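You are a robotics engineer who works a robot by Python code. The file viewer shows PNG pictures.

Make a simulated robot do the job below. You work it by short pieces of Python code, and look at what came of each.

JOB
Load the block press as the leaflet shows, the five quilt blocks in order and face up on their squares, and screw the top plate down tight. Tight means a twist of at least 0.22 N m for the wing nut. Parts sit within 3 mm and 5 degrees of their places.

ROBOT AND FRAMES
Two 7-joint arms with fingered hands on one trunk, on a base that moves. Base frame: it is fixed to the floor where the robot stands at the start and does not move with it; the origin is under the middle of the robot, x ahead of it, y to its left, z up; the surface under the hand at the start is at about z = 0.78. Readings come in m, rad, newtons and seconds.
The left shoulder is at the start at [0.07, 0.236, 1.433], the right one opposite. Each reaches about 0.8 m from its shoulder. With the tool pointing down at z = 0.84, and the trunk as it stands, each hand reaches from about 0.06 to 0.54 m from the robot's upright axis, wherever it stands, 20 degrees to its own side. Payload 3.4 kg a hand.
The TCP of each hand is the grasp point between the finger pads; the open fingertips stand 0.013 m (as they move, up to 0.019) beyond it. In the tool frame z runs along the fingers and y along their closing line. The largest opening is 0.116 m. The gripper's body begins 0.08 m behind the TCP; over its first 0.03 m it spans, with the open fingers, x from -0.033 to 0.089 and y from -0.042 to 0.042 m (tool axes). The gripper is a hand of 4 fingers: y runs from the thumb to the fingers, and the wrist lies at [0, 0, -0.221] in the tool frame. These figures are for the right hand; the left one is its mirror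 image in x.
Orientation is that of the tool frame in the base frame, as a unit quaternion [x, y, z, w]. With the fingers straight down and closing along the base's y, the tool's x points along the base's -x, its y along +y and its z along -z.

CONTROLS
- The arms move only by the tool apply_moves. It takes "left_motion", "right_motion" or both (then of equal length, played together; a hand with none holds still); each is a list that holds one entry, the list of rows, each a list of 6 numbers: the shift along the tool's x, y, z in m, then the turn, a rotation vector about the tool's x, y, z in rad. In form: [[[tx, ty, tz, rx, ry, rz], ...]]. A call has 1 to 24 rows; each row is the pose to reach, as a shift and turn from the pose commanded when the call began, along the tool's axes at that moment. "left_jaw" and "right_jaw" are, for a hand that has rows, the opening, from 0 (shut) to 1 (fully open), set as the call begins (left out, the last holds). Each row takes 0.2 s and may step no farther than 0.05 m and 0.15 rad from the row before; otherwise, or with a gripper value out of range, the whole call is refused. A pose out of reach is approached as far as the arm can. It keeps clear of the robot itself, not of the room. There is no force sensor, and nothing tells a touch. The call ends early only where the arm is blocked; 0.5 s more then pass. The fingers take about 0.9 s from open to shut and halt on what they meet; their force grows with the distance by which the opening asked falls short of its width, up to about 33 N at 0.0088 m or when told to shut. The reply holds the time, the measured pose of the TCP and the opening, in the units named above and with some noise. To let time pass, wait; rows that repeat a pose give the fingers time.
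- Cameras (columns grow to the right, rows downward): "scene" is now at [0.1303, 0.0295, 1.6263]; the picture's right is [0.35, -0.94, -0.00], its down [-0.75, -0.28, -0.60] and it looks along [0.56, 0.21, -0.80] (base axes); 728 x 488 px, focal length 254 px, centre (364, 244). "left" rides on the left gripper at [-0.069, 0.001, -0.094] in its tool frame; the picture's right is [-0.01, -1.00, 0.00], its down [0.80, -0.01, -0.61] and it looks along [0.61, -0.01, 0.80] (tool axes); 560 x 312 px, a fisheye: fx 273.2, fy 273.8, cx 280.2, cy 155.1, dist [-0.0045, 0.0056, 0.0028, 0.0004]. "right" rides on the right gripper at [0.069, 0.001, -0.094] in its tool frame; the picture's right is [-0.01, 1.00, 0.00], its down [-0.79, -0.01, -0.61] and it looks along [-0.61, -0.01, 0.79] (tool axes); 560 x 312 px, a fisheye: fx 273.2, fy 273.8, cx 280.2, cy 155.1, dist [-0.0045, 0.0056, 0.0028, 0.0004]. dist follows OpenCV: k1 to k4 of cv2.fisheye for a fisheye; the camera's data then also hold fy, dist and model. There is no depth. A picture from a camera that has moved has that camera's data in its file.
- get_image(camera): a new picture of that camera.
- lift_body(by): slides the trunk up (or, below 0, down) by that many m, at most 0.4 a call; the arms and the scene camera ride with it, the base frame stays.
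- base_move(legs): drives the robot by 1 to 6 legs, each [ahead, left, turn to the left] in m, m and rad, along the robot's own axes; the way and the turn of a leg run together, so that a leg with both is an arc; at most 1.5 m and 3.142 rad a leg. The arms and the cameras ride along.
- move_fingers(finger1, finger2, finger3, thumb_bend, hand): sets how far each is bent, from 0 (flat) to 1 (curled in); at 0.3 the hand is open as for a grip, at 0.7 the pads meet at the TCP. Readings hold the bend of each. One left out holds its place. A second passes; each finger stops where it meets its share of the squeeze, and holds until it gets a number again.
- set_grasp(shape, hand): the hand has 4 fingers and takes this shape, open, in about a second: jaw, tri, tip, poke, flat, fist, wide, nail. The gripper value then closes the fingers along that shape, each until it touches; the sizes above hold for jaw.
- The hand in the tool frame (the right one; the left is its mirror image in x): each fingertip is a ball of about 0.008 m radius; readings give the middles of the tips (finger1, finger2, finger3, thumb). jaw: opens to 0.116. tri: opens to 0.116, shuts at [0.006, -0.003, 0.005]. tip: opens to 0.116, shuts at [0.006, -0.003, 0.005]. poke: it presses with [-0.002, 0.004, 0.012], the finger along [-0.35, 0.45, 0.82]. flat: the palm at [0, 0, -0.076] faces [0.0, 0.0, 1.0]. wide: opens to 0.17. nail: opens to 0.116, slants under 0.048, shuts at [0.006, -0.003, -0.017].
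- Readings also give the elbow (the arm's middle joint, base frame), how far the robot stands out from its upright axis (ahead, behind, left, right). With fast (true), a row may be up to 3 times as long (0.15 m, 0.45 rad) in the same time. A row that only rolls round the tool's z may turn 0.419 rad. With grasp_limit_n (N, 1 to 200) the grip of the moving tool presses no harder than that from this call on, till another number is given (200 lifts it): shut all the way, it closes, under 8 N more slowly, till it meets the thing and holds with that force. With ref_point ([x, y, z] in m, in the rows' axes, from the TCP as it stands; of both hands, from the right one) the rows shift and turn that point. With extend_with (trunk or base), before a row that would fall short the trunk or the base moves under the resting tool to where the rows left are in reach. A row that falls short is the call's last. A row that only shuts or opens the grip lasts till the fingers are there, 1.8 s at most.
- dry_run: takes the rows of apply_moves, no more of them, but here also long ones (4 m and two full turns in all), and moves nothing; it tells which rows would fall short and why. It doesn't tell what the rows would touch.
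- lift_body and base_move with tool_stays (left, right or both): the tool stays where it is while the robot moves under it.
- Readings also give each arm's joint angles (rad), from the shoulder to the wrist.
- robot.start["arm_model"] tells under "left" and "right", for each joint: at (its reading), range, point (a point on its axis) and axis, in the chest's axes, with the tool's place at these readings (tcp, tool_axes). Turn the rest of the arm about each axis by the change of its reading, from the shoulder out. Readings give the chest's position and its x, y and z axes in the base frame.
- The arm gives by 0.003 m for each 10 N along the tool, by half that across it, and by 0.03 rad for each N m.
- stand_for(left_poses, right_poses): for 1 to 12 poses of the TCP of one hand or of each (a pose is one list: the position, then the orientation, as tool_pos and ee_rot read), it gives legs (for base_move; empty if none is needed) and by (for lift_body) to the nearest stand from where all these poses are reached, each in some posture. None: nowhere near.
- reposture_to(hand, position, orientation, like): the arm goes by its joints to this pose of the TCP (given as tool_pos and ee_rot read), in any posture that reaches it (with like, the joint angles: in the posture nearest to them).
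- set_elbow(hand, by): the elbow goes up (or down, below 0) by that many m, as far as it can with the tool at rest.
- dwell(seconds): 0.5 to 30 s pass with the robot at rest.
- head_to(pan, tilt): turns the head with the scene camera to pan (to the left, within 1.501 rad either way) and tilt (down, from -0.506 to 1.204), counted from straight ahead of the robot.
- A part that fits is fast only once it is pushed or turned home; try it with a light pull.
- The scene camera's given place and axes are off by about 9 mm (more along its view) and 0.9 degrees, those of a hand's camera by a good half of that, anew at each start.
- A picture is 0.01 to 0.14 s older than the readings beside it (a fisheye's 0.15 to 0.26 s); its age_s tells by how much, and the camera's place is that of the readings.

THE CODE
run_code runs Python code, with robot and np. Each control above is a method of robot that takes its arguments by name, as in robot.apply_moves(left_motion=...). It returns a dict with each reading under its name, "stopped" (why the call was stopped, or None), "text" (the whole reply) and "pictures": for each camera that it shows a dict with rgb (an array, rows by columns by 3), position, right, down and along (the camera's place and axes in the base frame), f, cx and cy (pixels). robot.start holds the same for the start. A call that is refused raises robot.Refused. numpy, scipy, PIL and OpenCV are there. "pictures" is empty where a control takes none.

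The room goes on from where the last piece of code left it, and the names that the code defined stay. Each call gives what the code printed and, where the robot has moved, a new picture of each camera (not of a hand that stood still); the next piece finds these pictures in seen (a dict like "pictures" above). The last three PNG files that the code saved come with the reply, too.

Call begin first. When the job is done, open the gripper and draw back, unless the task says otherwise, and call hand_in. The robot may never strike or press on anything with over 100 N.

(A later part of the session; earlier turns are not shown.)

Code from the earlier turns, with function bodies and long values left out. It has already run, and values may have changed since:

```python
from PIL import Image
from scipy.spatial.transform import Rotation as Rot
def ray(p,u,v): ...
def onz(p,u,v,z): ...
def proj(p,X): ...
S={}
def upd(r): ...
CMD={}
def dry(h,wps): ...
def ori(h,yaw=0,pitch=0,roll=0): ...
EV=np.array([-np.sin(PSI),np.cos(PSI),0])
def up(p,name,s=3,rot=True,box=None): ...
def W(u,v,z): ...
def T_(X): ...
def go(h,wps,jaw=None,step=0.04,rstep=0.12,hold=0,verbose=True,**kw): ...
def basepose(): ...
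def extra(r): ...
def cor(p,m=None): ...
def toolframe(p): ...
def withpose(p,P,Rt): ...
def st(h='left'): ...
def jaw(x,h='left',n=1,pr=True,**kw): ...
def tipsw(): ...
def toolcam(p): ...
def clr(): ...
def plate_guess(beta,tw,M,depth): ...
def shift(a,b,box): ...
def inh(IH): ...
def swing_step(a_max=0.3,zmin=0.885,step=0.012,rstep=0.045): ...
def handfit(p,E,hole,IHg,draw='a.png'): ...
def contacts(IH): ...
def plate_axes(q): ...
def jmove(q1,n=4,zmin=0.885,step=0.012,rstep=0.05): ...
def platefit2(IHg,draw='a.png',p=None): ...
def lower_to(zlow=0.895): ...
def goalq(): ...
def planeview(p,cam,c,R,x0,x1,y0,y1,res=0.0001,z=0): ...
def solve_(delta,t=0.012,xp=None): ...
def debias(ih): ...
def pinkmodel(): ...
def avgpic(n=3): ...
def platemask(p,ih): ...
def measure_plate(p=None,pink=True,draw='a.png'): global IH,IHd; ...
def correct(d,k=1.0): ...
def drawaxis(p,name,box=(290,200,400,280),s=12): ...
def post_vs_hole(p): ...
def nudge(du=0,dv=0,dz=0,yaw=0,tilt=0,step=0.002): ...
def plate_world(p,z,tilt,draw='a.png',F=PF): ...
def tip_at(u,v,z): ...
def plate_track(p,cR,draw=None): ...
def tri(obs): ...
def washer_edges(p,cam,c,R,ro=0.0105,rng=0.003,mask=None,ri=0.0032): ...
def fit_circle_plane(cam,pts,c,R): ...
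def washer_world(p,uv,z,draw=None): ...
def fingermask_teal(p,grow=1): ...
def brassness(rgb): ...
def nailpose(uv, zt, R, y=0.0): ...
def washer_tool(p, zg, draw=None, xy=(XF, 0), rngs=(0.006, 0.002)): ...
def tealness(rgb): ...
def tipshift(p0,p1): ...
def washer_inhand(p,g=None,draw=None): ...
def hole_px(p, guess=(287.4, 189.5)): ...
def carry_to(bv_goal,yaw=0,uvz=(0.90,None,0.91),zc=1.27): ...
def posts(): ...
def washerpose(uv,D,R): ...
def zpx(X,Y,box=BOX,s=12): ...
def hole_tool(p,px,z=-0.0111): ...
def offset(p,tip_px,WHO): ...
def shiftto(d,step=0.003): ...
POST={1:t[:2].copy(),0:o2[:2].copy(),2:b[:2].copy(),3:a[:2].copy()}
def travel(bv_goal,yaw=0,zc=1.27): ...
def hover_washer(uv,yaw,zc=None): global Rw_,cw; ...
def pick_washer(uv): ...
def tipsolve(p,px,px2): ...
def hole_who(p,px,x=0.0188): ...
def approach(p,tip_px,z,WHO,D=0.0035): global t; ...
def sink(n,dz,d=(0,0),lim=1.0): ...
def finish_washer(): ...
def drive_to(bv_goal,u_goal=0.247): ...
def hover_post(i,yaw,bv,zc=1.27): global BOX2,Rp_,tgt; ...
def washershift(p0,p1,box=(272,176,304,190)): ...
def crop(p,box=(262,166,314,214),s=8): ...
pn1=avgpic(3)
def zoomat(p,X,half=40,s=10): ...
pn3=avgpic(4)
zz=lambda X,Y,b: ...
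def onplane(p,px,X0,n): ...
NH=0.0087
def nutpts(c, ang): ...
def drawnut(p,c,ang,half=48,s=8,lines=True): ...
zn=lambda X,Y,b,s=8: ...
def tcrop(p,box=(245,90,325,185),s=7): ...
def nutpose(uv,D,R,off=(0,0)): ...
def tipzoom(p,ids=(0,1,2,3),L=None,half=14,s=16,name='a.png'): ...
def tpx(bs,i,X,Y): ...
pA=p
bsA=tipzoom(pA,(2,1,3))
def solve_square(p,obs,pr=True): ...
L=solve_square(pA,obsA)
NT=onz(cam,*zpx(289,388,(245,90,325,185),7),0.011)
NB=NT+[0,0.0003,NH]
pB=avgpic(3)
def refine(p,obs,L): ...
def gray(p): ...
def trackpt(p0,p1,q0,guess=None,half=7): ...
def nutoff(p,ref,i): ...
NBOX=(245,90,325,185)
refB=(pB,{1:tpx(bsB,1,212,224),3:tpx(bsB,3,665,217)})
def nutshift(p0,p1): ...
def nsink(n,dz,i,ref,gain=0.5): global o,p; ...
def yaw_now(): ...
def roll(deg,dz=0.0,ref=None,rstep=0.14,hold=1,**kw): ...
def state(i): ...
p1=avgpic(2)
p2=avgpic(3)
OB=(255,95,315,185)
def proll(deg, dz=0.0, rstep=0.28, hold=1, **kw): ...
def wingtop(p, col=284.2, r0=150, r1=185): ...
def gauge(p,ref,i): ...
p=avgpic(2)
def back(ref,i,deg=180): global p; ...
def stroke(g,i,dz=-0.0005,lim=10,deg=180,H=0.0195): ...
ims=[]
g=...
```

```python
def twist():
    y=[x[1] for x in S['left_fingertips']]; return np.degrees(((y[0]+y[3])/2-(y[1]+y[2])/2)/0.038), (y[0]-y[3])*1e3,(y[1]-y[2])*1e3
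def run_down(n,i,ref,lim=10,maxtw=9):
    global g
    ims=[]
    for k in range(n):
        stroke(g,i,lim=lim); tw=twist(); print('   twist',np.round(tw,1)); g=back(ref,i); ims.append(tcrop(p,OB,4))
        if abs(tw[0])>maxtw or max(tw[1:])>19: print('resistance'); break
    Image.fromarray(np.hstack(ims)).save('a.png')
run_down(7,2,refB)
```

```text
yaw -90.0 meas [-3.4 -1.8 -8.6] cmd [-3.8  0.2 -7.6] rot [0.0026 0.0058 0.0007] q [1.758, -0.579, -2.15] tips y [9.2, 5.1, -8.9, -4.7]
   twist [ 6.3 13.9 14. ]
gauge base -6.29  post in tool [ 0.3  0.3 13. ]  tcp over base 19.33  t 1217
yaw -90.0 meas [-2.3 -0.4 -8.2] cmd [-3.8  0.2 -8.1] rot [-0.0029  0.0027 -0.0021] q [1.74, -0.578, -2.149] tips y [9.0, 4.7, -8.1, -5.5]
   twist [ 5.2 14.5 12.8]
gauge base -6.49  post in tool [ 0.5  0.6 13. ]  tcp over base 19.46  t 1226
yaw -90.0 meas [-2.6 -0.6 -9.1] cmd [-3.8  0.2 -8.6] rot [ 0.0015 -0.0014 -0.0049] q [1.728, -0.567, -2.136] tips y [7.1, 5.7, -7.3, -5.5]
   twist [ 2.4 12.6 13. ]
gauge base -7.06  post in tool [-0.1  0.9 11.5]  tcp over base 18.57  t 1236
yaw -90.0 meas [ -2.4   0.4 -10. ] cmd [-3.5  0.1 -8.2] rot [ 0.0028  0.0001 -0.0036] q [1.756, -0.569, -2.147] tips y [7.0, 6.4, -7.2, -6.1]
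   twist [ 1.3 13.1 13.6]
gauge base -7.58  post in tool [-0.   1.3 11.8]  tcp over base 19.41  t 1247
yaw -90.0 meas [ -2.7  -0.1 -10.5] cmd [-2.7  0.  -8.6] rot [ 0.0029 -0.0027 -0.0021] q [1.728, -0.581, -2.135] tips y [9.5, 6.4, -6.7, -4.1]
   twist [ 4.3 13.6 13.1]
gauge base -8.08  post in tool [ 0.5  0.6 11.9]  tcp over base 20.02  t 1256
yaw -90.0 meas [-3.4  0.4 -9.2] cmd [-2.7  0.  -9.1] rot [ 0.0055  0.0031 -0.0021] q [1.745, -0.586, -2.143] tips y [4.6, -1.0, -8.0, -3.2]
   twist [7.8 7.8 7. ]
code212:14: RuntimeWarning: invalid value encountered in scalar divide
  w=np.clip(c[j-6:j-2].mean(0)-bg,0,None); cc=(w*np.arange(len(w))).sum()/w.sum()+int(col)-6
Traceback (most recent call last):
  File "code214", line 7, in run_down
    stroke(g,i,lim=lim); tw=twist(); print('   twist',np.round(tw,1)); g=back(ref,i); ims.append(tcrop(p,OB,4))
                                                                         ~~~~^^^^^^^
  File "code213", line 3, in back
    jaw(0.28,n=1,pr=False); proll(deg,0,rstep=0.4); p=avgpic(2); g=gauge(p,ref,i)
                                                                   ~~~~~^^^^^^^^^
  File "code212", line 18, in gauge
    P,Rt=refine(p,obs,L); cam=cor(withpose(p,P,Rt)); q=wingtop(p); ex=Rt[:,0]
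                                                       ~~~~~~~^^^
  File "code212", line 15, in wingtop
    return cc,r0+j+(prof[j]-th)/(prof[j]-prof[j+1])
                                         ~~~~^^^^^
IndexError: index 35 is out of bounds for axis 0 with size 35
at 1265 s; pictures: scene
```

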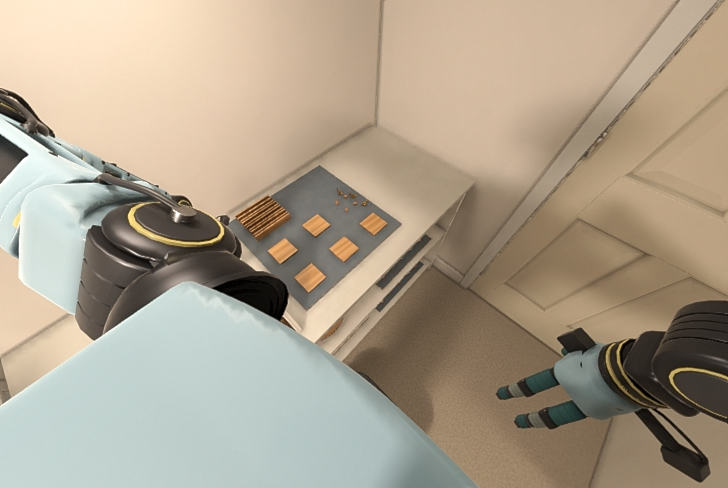

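```python
p=avgpic(3); up(p,'a.png',3,True); Image.fromarray(tcrop(p,(235,85,335,185),9)).save('b.png'); print(S['left_fingertips'],S['left_bend'])
```

```text
[[-0.0184, 0.024, 0.0037], [0.0193, 0.0235, 0.0047], [0.0188, -0.0237, 0.0046], [-0.0191, -0.0241, 0.0051]] [0.59, 0.59, 0.59, 0.59]
at 1266 s; pictures: scene, a.png, b.png
```

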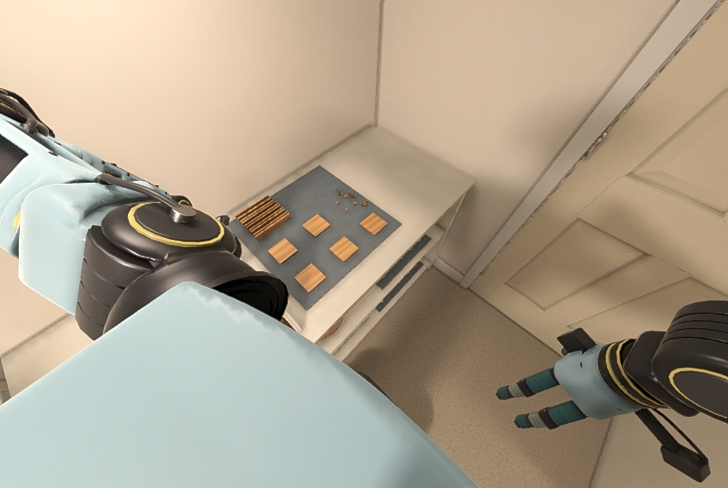

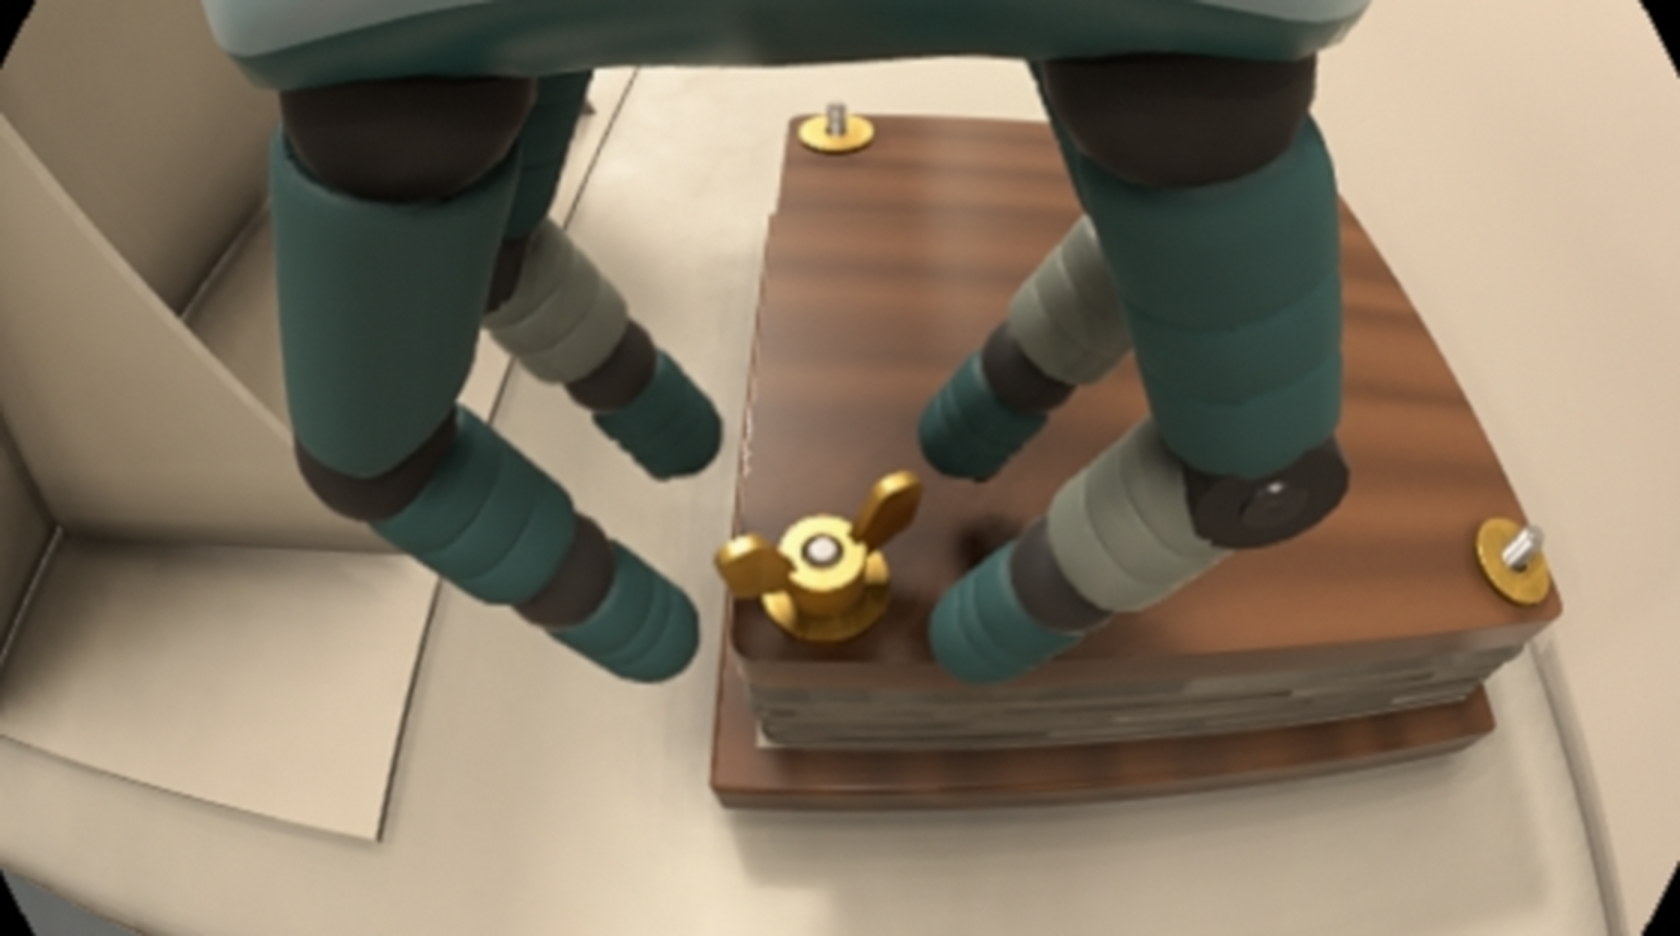

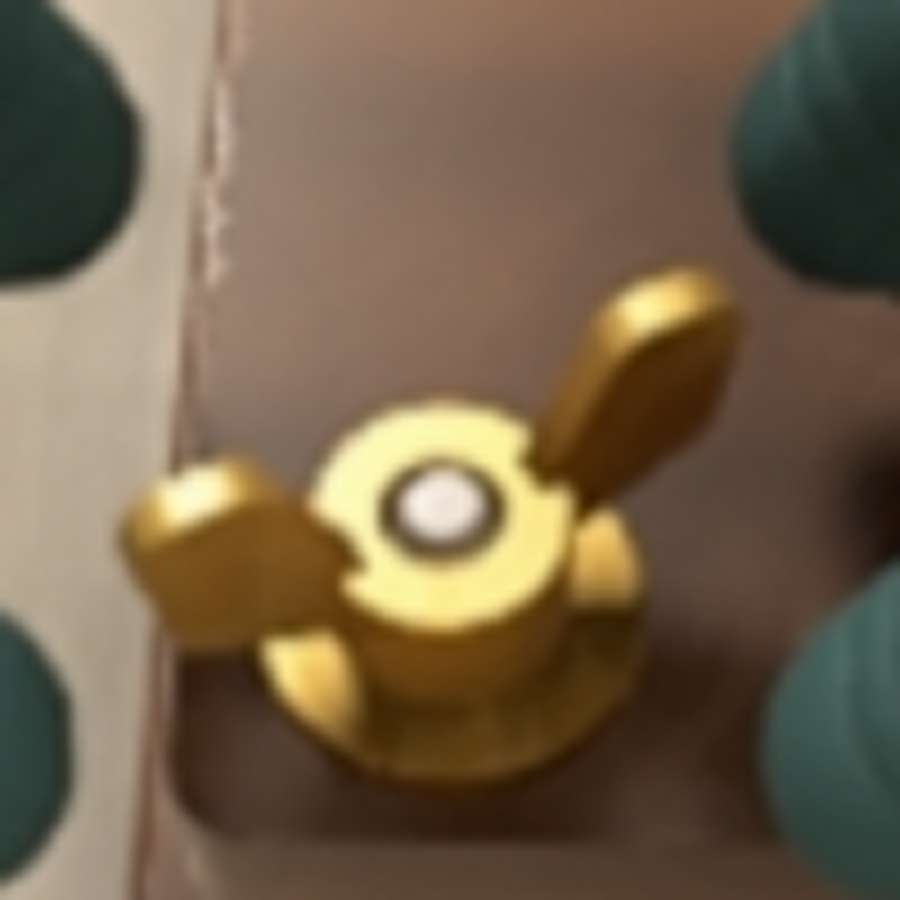

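```python
pseat2=p
shiftto([0,0,0.03],0.008)
travel(0.27,yaw=np.pi/2,zc=1.27)
jaw(0.8,n=3)
R=ori('left',np.pi/2)
go('left',[(W(0.79,0.085,0.87),R,0.02),(W(0.79,0.085,0.845),R,0.012)],hold=2); st()
pm1=avgpic(3); up(pm1,'a.png',6,True,box=(160,50,420,200))
```

```text
chest [0.2532 0.6605 1.2714]
q [0.834, 2.166, -1.843, 1.641, 2.096, -0.709, 0.742] elbow [0.7313 0.6856 1.3542] chest z 1.2714
base u,v,h [ 0.2428  0.2721 -1.584 ] t 1273.4
tool [0.8891 0.167  0.9077] leaflet 0.375
jaw 0.8 bend [0.38, 0.38, 0.38, 0.38] gap 0.0928 [[-0.0187, 0.0533, 0.0045], [0.0189, 0.0533, 0.0052], [0.0192, -0.0547, 0.0055], [-0.0198, -0.0545, 0.0051]] t 1274.7
left at uvz [0.7923 0.0859 0.8464] err mm [2.3 0.9 1.4] rot err [-0.003 -0.003 -0.001] gap 0.0928 t 1277.2
q [0.555, 1.948, -1.63, 1.88, 1.665, -0.497, 1.452] elbow [0.7407 0.231  1.3337] chest z 1.271
at 1278 s; pictures: scene, right, left, a.png
```

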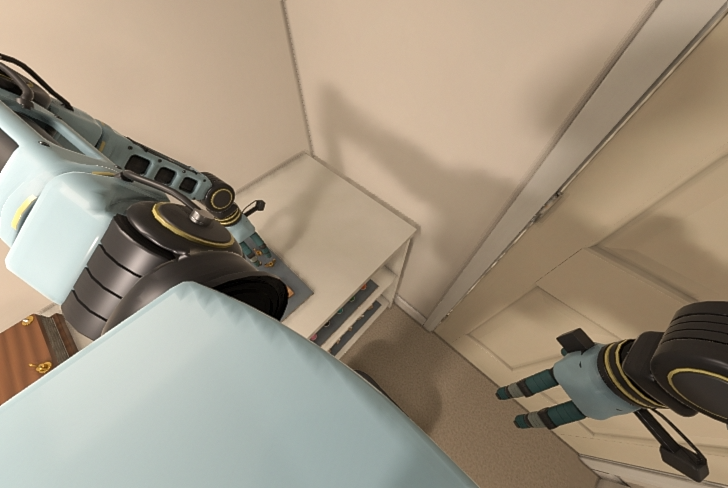

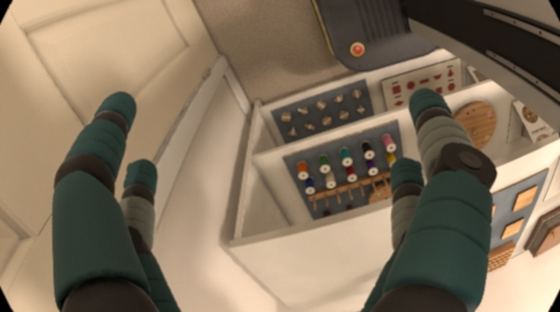

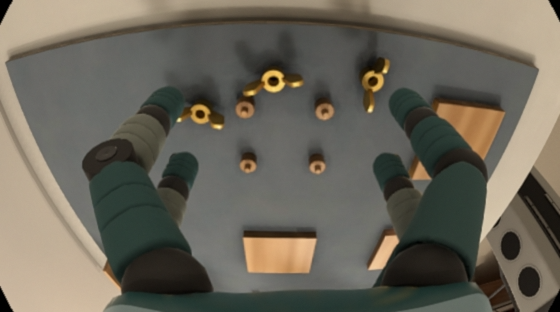

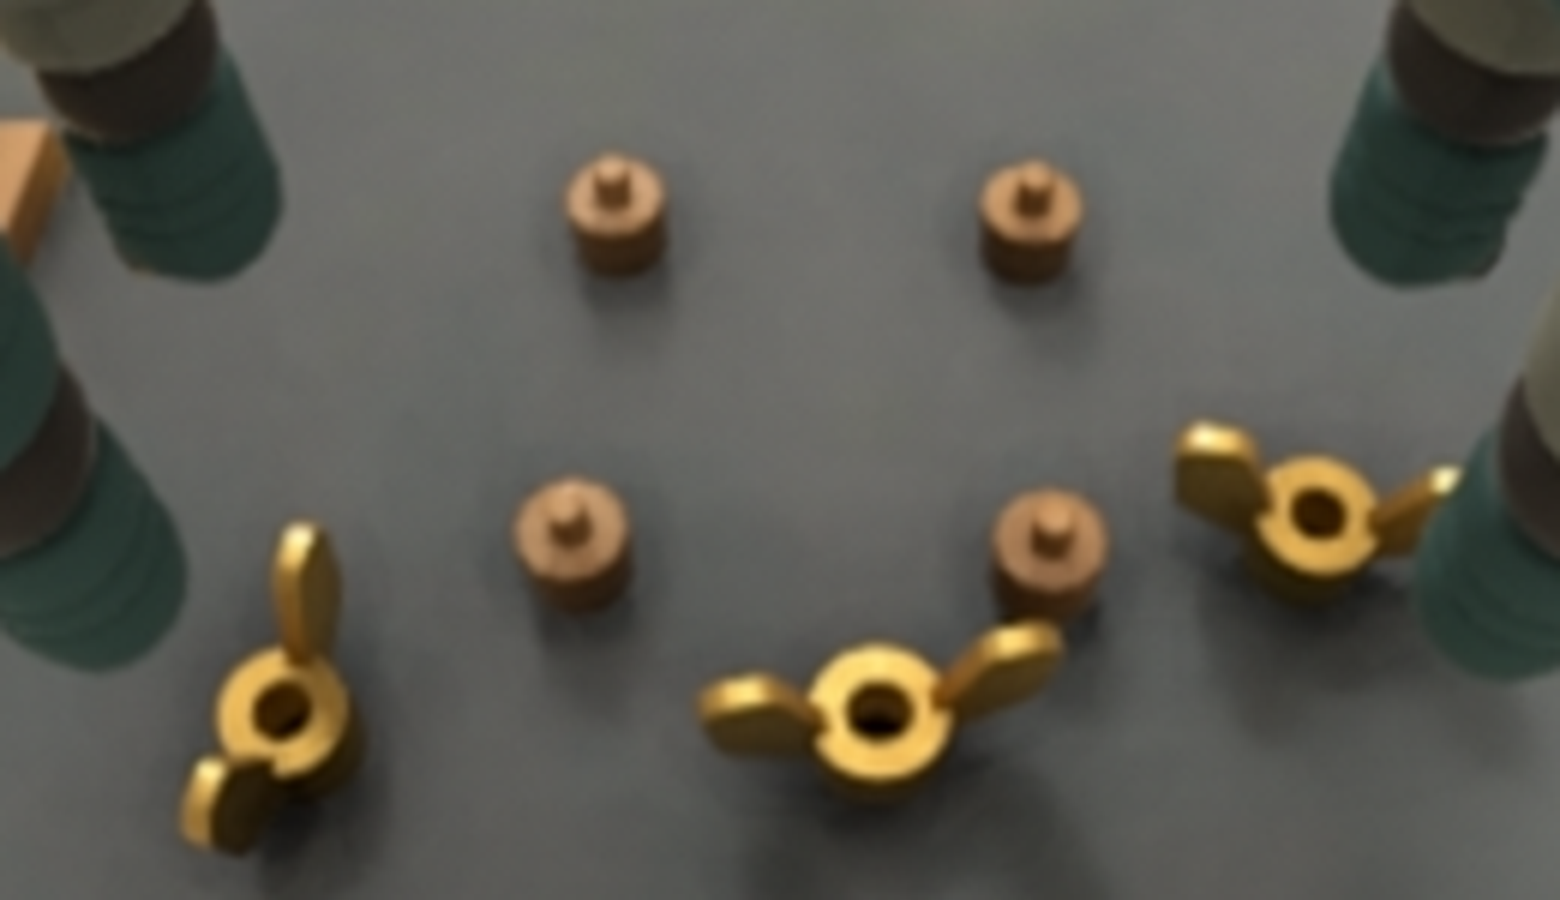

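```python
B6=(160,50,420,200); z6=lambda X,Y: zpx(X,Y,B6,6); cam=cor(pm1)
NUT={}
for k,(c_,a_,b_) in {4:((282,712),(208,775),(301,545)),2:((880,712),(748,690),(1020,638)),1:((1318,512),(1212,435),(1445,482))}.items():
    c=T_(onz(cam,*z6(*c_),0.7975)); a=T_(onz(cam,*z6(*a_),0.8085)); b=T_(onz(cam,*z6(*b_),0.8085))
    NUT[k]=(c,np.arctan2(*(b-a)[1::-1])); print(k,c,np.degrees(NUT[k][1]),'mid',(a+b)/2,np.linalg.norm(b-a))
PEG=[]
for top,pin in (((572,533),(569,508)),((1050,543),(1054,518)),((616,197),(612,168)),((1031,205),(1035,176))):
    c=T_(onz(cam,*z6(*top),0.7985)); 
    d=ray(cam,*z6(*pin)); o_=np.array(cam['position']); X=o_+d*((W(*c)-o_)@EV)/(d@EV); PEG.append(c); print('peg',c,'pin top',T_(X))
print('peg dia',np.linalg.norm(onz(cam,*z6(514,533),0.7985)-onz(cam,*z6(630,533),0.7985)))
print('peg1 top tri',tri([(pn1,(560-676/3-.5,312-580/3-.5)),(pn3,(267.0,69.0))]))
def tipclear(c,an,ys=(0.007,0.011,0.015,0.019),zc=0.805):
    out=[]
    for y in ys:
        m=1
        for sx in (1,-1):
            for sy in (1,-1):
                q=c[:2]+sx*0.019*np.array([np.cos(an),np.sin(an)])+sy*y*np.array([-np.sin(an),np.cos(an)])
                for pg in PEG:
                    r=np.linalg.norm(q-pg[:2]); m=min(m,np.hypot(max(r-0.0057,0),zc-0.7985)-0.008,np.hypot(max(r-0.0018,0),max(zc-0.8035,0))-0.008)
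        out.append(round(m*1e3,1))
    return out
for k in NUT: print(k,tipclear(*NUT[k]))
```

```text
4 [0.7394 0.0741 0.7975] 78.08417646667601 mid [0.7398 0.0753 0.8085] 0.025376359887168295
2 [0.7998 0.0764 0.7975] 11.964847976845281 mid [0.8001 0.0767 0.8085] 0.025722091278243063
1 [0.8472 0.0984 0.7975] -14.057939497384641 mid [0.8457 0.0985 0.8085] 0.025011689177810065
peg [0.7679 0.0954 0.7985] pin top [0.7684 0.0954 0.8039]
peg [0.8175 0.0947 0.7985] pin top [0.8173 0.0947 0.8039]
peg [0.7687 0.1407 0.7985] pin top [0.7688 0.1407 0.8038]
peg [0.8183 0.1398 0.7985] pin top [0.8183 0.1398 0.8038]
peg dia 0.012264332505555607
peg1 top tri (array([0.8159, 0.0952, 0.7957]), [0.35, 0.35])
4 [np.float64(6.1), np.float64(3.1), np.float64(0.7), np.float64(-0.7)]
2 [np.float64(-2.1), np.float64(-5.5), np.float64(-6.4), np.float64(-4.3)]
1 [np.float64(-0.4), np.float64(-0.8), np.float64(-0.3), np.float64(1.1)]
at 1278 s; pictures: none, as the robot has not moved
```

```python
def hover_nut(c,an,op=0.1,z=0.832):
    global p,b
    jaw(op,n=4,pr=False); R=ori('left',an)
    t_=dry('left',[(W(c[0],c[1],0.85),R),(W(c[0],c[1],0.806),R)])['text']; assert t_.startswith('every row'),t_
    go('left',[(W(c[0],c[1],0.85),R,0.02),(W(c[0],c[1],z),R,0.006)],hold=2); st()
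    p=avgpic(3); im,b=drawnut(p,c,an); Image.fromarray(im).save('a.png')
c,an=NUT[4]; hover_nut(c,an)
```

```text
every row is in reach
left fingertips at the last pose, as now bent (base frame): [[0.751, -0.013, 0.802], [0.761, 0.024, 0.802], [0.735, 0.032, 0.802], [0.724, -0.005, 0.802]]
left at uvz [0.7392 0.0755 0.8324] err mm [-0.2  1.4  0.4] rot err [-0.    -0.003  0.004] gap 0.0109 t 1281.6
q [0.501, 1.895, -1.581, 2.005, 1.354, -0.501, 1.621] elbow [0.7458 0.2201 1.3242] chest z 1.271
at 1282 s; pictures: scene, left, a.png
```

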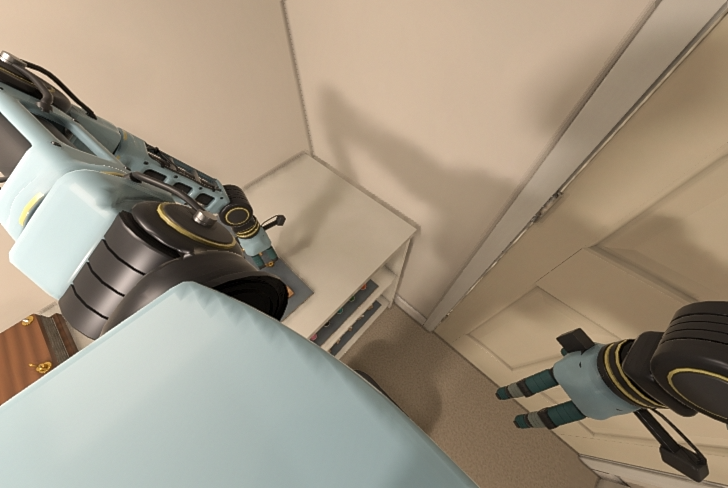

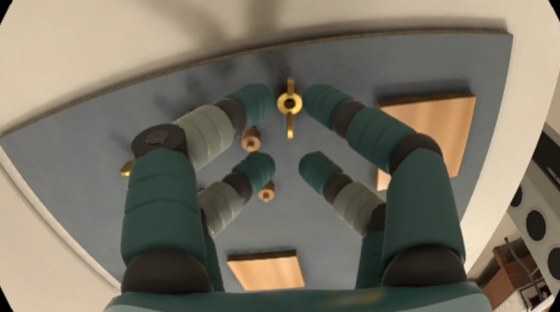

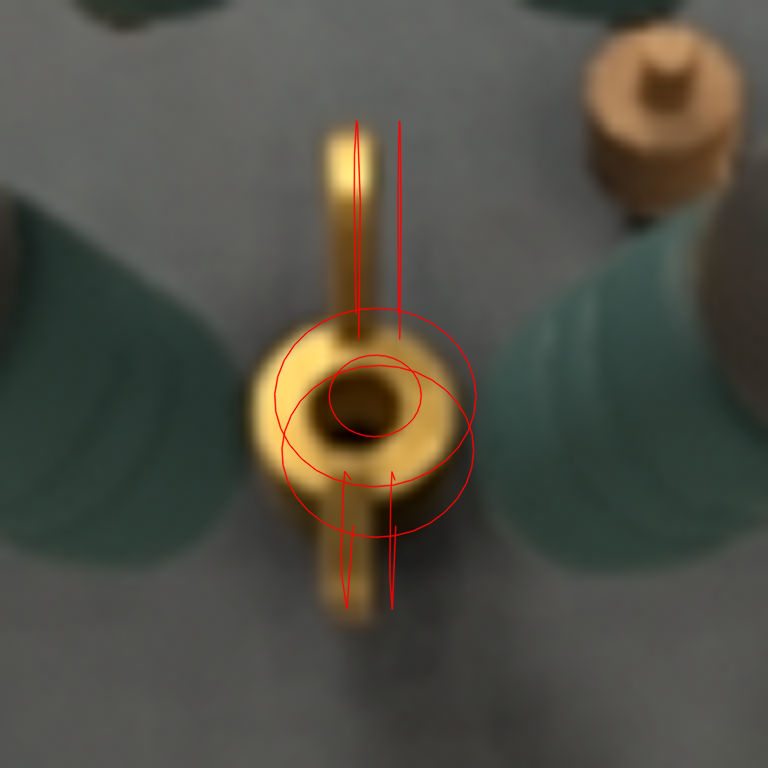

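```python
def holepx(p,q,r=9):
    g_=gray(p); x0,y0=int(round(q[0])),int(round(q[1])); yy,xx=np.mgrid[y0-r:y0+r+1,x0-r:x0+r+1]; a=g_[y0-r:y0+r+1,x0-r:x0+r+1]
    m=((xx-q[0])**2+((yy-q[1])/0.85)**2<r*r); th=(np.percentile(a[m],10)+np.percentile(a[m],85))/2; th=min(th,np.percentile(a[m],10)+45)
    w=m*np.clip((th-a)/15+0.5,0,1); return np.array([(w*xx).sum(),(w*yy).sum()])/w.sum()
def pick_nut(q,an,xo=0.0):
    global p,c,NT,NB
    P,Rt=toolframe(p); X=onz(cor(p),*q,0.7975); c=T_(X); d=X-(P+Rt@[xo,0.0005,0]); d[2]=0
    go('left',[(CMD['left'][0]+d,None,0.003),(np.r_[(CMD['left'][0]+d)[:2],0.8088],None,0.004)],hold=2,verbose=False)
    for k in range(2):
        p=avgpic(2); P,Rt=toolframe(p); h=holepx(p,proj(cor(p),[X])[0]); X=onz(cor(p),*h,0.7975); e=Rt.T@(X-P); print('nut in tool',np.round(e*1e3,1),h)
        if k or (abs(e[0]-xo)<0.0007 and abs(e[1]-0.0005)<0.0009): break
        go('left',[(CMD['left'][0]+Rt@[e[0]-xo,e[1]-0.0005,0],None,0.003)],hold=1,verbose=False)
    assert abs(e[0]-xo)<0.0016 and abs(e[1])<0.003
    c=T_(X); ims=[tcrop(p,OB,7)]
    jaw(0.0,n=1,grasp_limit_n=10); p=avgpic(2); ims.append(tcrop(p,OB,7))
    shiftto([0,0,0.016],0.004); p=avgpic(2); ims.append(tcrop(p,OB,7)); Image.fromarray(np.hstack(ims)).save('a.png')
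    return e
e=pick_nut(zn(355,409,b),an)
```

```text
nut in tool [ 0.4  0.6 12.1] [284.7787 128.0239]
jaw 0.0 bend [0.71, 0.71, 0.7, 0.71] gap 0.0 [[-0.0196, 0.0069, 0.0044], [0.0197, 0.0067, 0.0048], [0.0186, -0.0074, 0.0042], [-0.0188, -0.007, 0.0036]] t 1285.8
at 1288 s; pictures: scene, left, a.png
```

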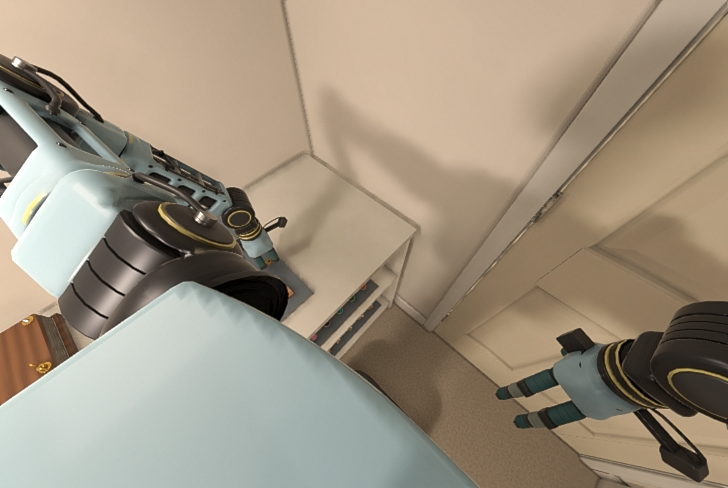

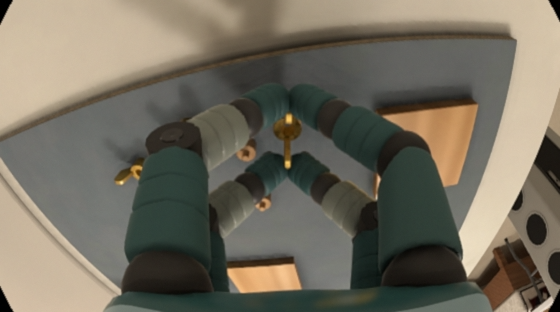

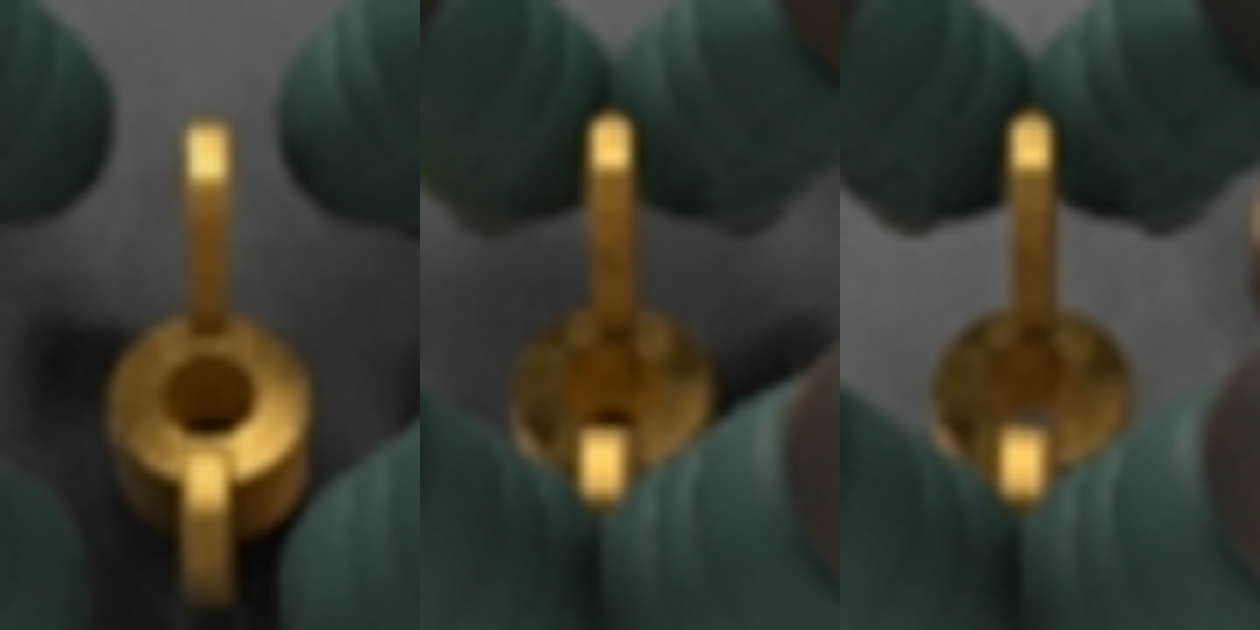

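```python
NT=onz(toolcam(p),*zpx(1031-840,383,OB,7),0.0115); NB=NT+[-0.0004,0.0002,NH]; print(NT)
travel(0.78,np.pi/2,1.27)
print([ (k,S[k]) for k in S if 'stand' in k or 'out' in k])
go('left',[(W(0.98,0.7185,0.90),ori('left',np.pi/2),0.02)],hold=1); st()
print([ (k,S[k]) for k in S if 'stand' in k or 'out' in k], basepose())
```

```text
[ 0.001  -0.0006  0.0115]
q [0.81, 2.155, -1.841, 1.602, 2.147, -0.707, 0.695] elbow [0.7223 0.2902 1.3528] chest z 1.2709
base u,v,h [ 0.2525  0.7783 -1.577 ] t 1294.5
tool [0.9114 0.6866 0.9109] leaflet 0.218
[('stands out', [0.403, 0.263, 0.715, 0.484]), ("left joints allow a turn about the tool's z of", [3.84, -2.618]), ('left hand out of reach, approached as far as the arm can', 'row 9 (row 9: joint 2, 7 at its end (1 is at the shoulder); short by 0.011 m and 0.052 rad)'), ("right joints allow a turn about the tool's z of", [4.363, -1.571])]
left at uvz [0.9803 0.7179 0.9013] err mm [ 0.3 -0.6  1.3] rot err [-0.002  0.004  0.004] gap 0.0 t 1296.0
q [1.03, 2.011, -2.046, 1.166, 2.332, -0.857, 0.38] elbow [0.7467 0.7887 1.3042] chest z 1.2698
[('stands out', [0.403, 0.263, 0.78, 0.484]), ("left joints allow a turn about the tool's z of", [3.491, -2.793]), ('left hand out of reach, approached as far as the arm can', 'row 9 (row 9: joint 2, 7 at its end (1 is at the shoulder); short by 0.011 m and 0.052 rad)'), ("right joints allow a turn about the tool's z of", [4.363, -1.571])] [ 0.2525  0.7783 -1.577 ]
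at 1296 s; pictures: scene, right, left
```

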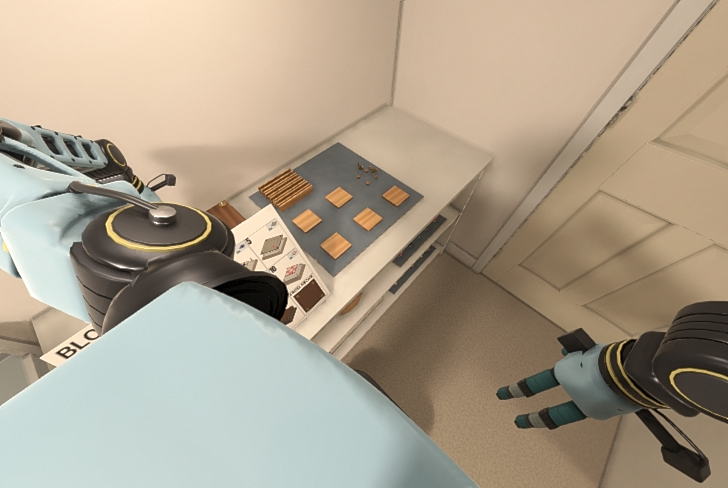

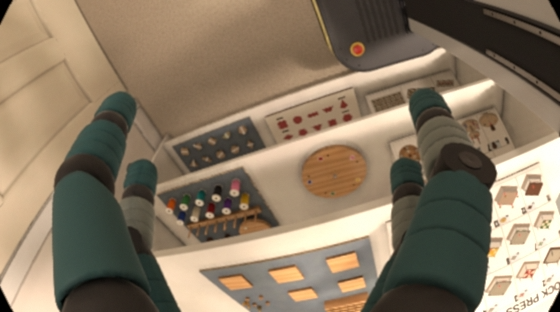

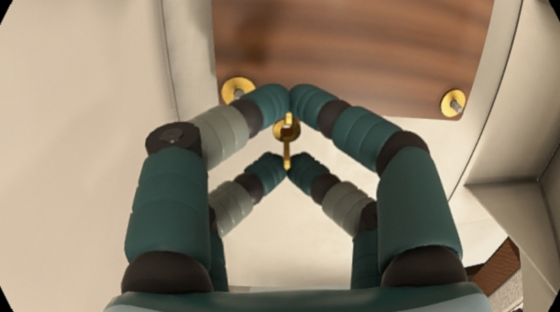

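```python
S.pop('left hand out of reach, approached as far as the arm can',None)
def ext():
    bu,bv,bh=basepose(); P=T_(S['left_tool_pos']); l=np.array([-np.sin(bh),np.cos(bh)]); return round(S['stands out'][2]-(P[:2]-[bu,bv])@l,4)
proll(15,rstep=0.14); print(round(yaw_now()),ext(),S['left_joint angles'][6])
for k in range(10):
    proll(-21,rstep=0.14); print(round(yaw_now()),ext(),S['left_joint angles'][4:])
p=avgpic(2); up(p,'a.png',3,True)
```

```text
105 0.0549 0.616
84 0.0522 [2.306, -0.862, 0.281]
63 0.057 [2.246, -0.885, -0.059]
42 0.0544 [2.187, -0.904, -0.408]
21 0.0529 [2.131, -0.932, -0.754]
0 0.0535 [2.08, -0.955, -1.107]
-21 0.053 [2.032, -0.976, -1.457]
-42 0.0548 [1.983, -0.991, -1.799]
-63 0.0568 [1.946, -1.012, -2.164]
-84 0.0534 [1.909, -1.03, -2.519]
-105 0.0555 [1.876, -1.047, -2.882]
at 1311 s; pictures: scene, left, a.png
```

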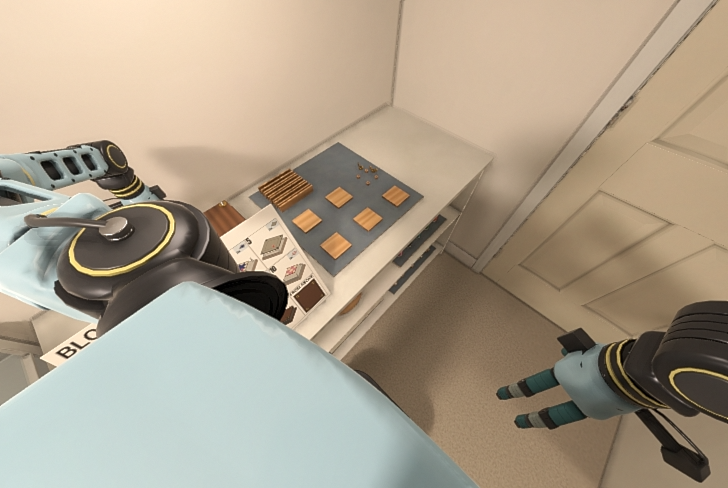

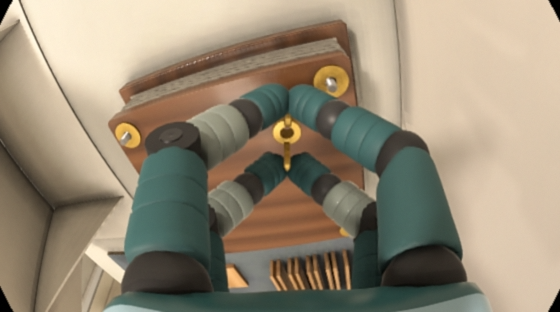

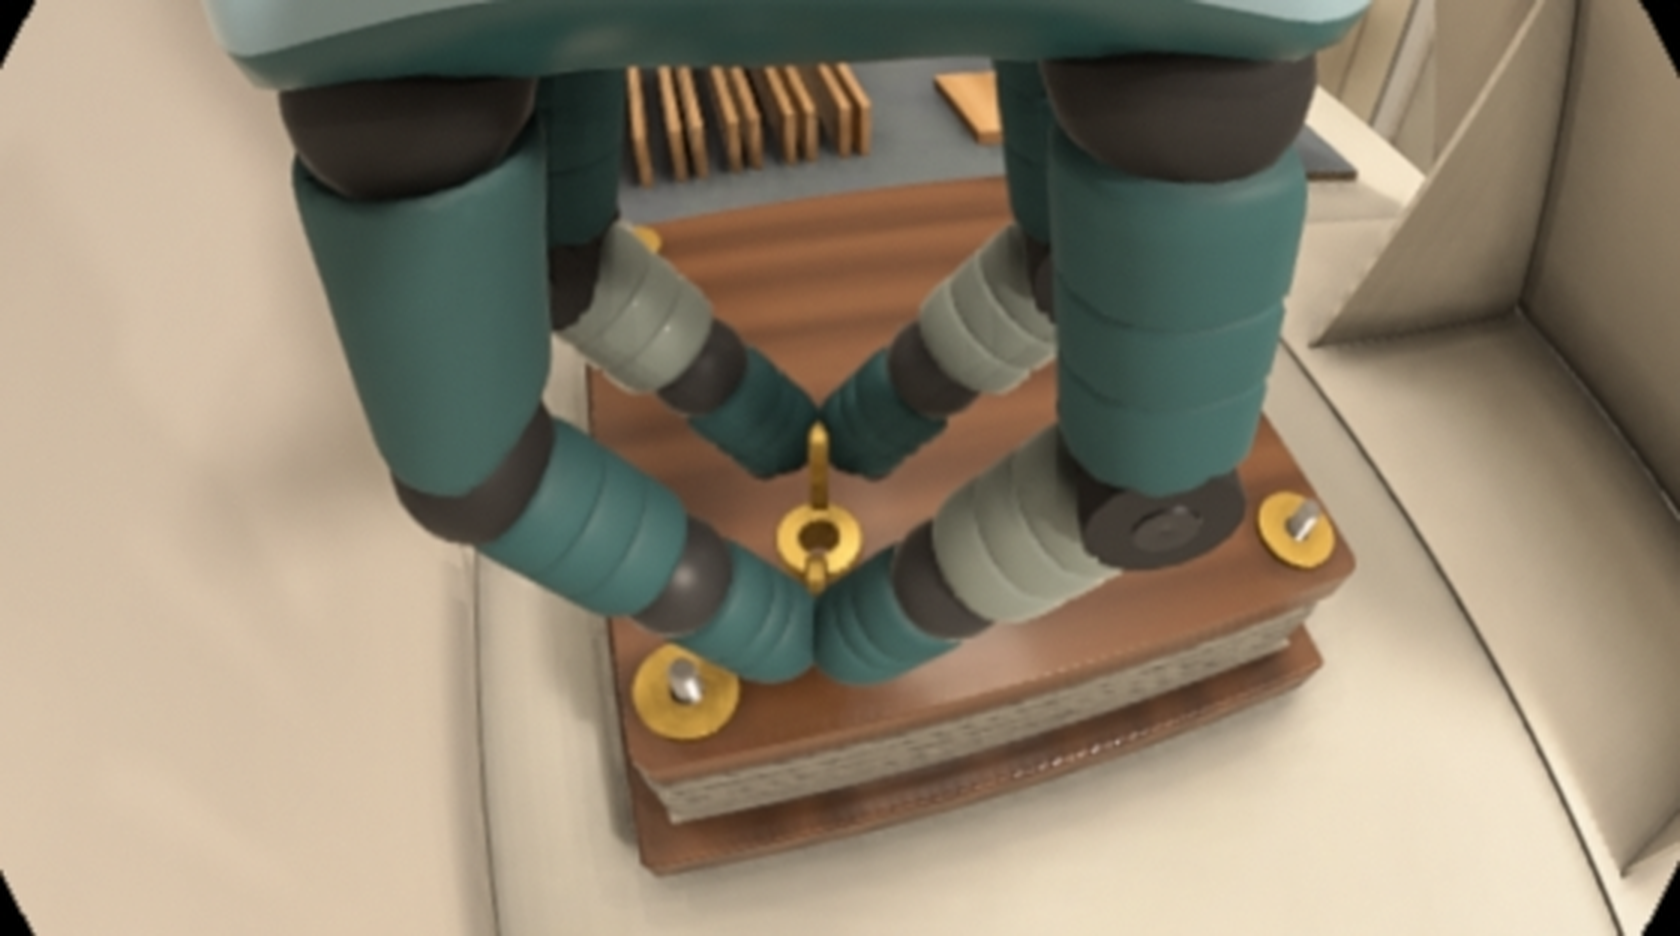

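```python
for i in L: POST[i]=T_(L[i])[:2]
def hover_nutpost(i,yaw,ids,side=0.006):
    global pA,bsA
    R=ori('left',np.radians(yaw)); tgt=POST[i].copy()
    t_=dry('left',[(nutpose(tgt,0.02,R),R)]+[(nutpose(tgt,-0.01,ori('left',np.radians(y))),ori('left',np.radians(y))) for y in ((-90,-30,30,90) if yaw<0 else (90,30,-30,-90))])['text']; assert t_.startswith('every row'),t_
    go('left',[(nutpose(tgt,0.022,R,(0.022,side)),R,0.012),(nutpose(tgt,0.008,R,(0.022,side)),R,0.006)],hold=2); st(); print(clr())
    pA=avgpic(3); bsA=tipzoom(pA,ids); Image.fromarray(tcrop(pA,NBOX,7)).save('b.png')
hover_nutpost(0,-90,(0,3,1),side=-0.006)
```

```text
left hand would fall short: row 5 (row 5: joint 7 at its end (1 is at the shoulder); short by 0.002 m and 2.862 rad; another posture of the arm reaches the last pose; with extend_with the robot looks for a place from which the rows are in reach)
left fingertips at the last pose, as now bent (base frame): [[1.072, 0.607, 0.862], [1.076, 0.645, 0.862], [1.062, 0.646, 0.862], [1.06, 0.609, 0.862]]
Traceback (most recent call last):
  File "code222", line 8, in <module>
    hover_nutpost(0,-90,(0,3,1),side=-0.006)
    ~~~~~~~~~~~~~^^^^^^^^^^^^^^^^^^^^^^^^^^^
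  File "code222", line 5, in hover_nutpost
    t_=dry('left',[(nutpose(tgt,0.02,R),R)]+[(nutpose(tgt,-0.01,ori('left',np.radians(y))),ori('left',np.radians(y))) for y in ((-90,-30,30,90) if yaw<0 else (90,30,-30,-90))])['text']; assert t_.startswith('every row'),t_
                                                                                                                                                                                                 ~~~~~~~~~~~~~^^^^^^^^^^^^^
AssertionError: left hand would fall short: row 5 (row 5: joint 7 at its end (1 is at the shoulder); short by 0.002 m and 2.862 rad; another posture of the arm reaches the last pose; with extend_with the robot looks for a place from which the rows are in reach)
left fingertips at the last pose, as now bent (base frame): [[1.072, 0.607, 0.862], [1.076, 0.645, 0.862], [1.062, 0.646, 0.862], [1.06, 0.609, 0.862]]
at 1311 s; pictures: scene
```

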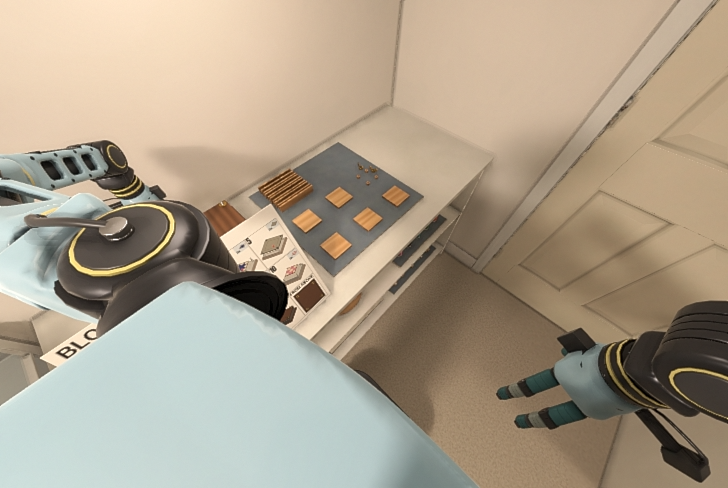

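```python
def hover_nutpost(i,yaw,ids,side=0.006):
    global pA,bsA
    R=ori('left',np.radians(yaw)); tgt=POST[i].copy()
    t_=dry('left',[(nutpose(tgt,0.02,R),R)]+[(nutpose(tgt,-0.01,ori('left',np.radians(y))),ori('left',np.radians(y))) for y in ((-90,-30,30,70) if yaw<0 else (90,30,-30,-80))])['text']; assert t_.startswith('every row'),t_
    go('left',[(nutpose(tgt,0.022,R,(0.022,side)),R,0.012),(nutpose(tgt,0.008,R,(0.022,side)),R,0.006)],hold=2); st(); print(clr())
    pA=avgpic(3); bsA=tipzoom(pA,ids); Image.fromarray(tcrop(pA,NBOX,7)).save('b.png')
hover_nutpost(0,-90,(0,3,1),side=-0.006)
```

```text
every row is in reach
left fingertips at the last pose, as now bent (base frame): [[1.064, 0.606, 0.862], [1.081, 0.64, 0.862], [1.069, 0.646, 0.862], [1.054, 0.612, 0.862]]
left at uvz [1.0023 0.7387 0.8831] err mm [-0.3 -2.2 -0.6] rot err [ 0.001  0.001 -0.002] gap 0.0004 t 1312.9
q [1.616, 2.061, -2.25, 0.944, 1.963, -1.052, -2.777] elbow [0.7391 0.8119 1.2484] chest z 1.2714
0.202
tiles [0, 3, 1]
at 1313 s; pictures: scene, left, a.png, b.png
```

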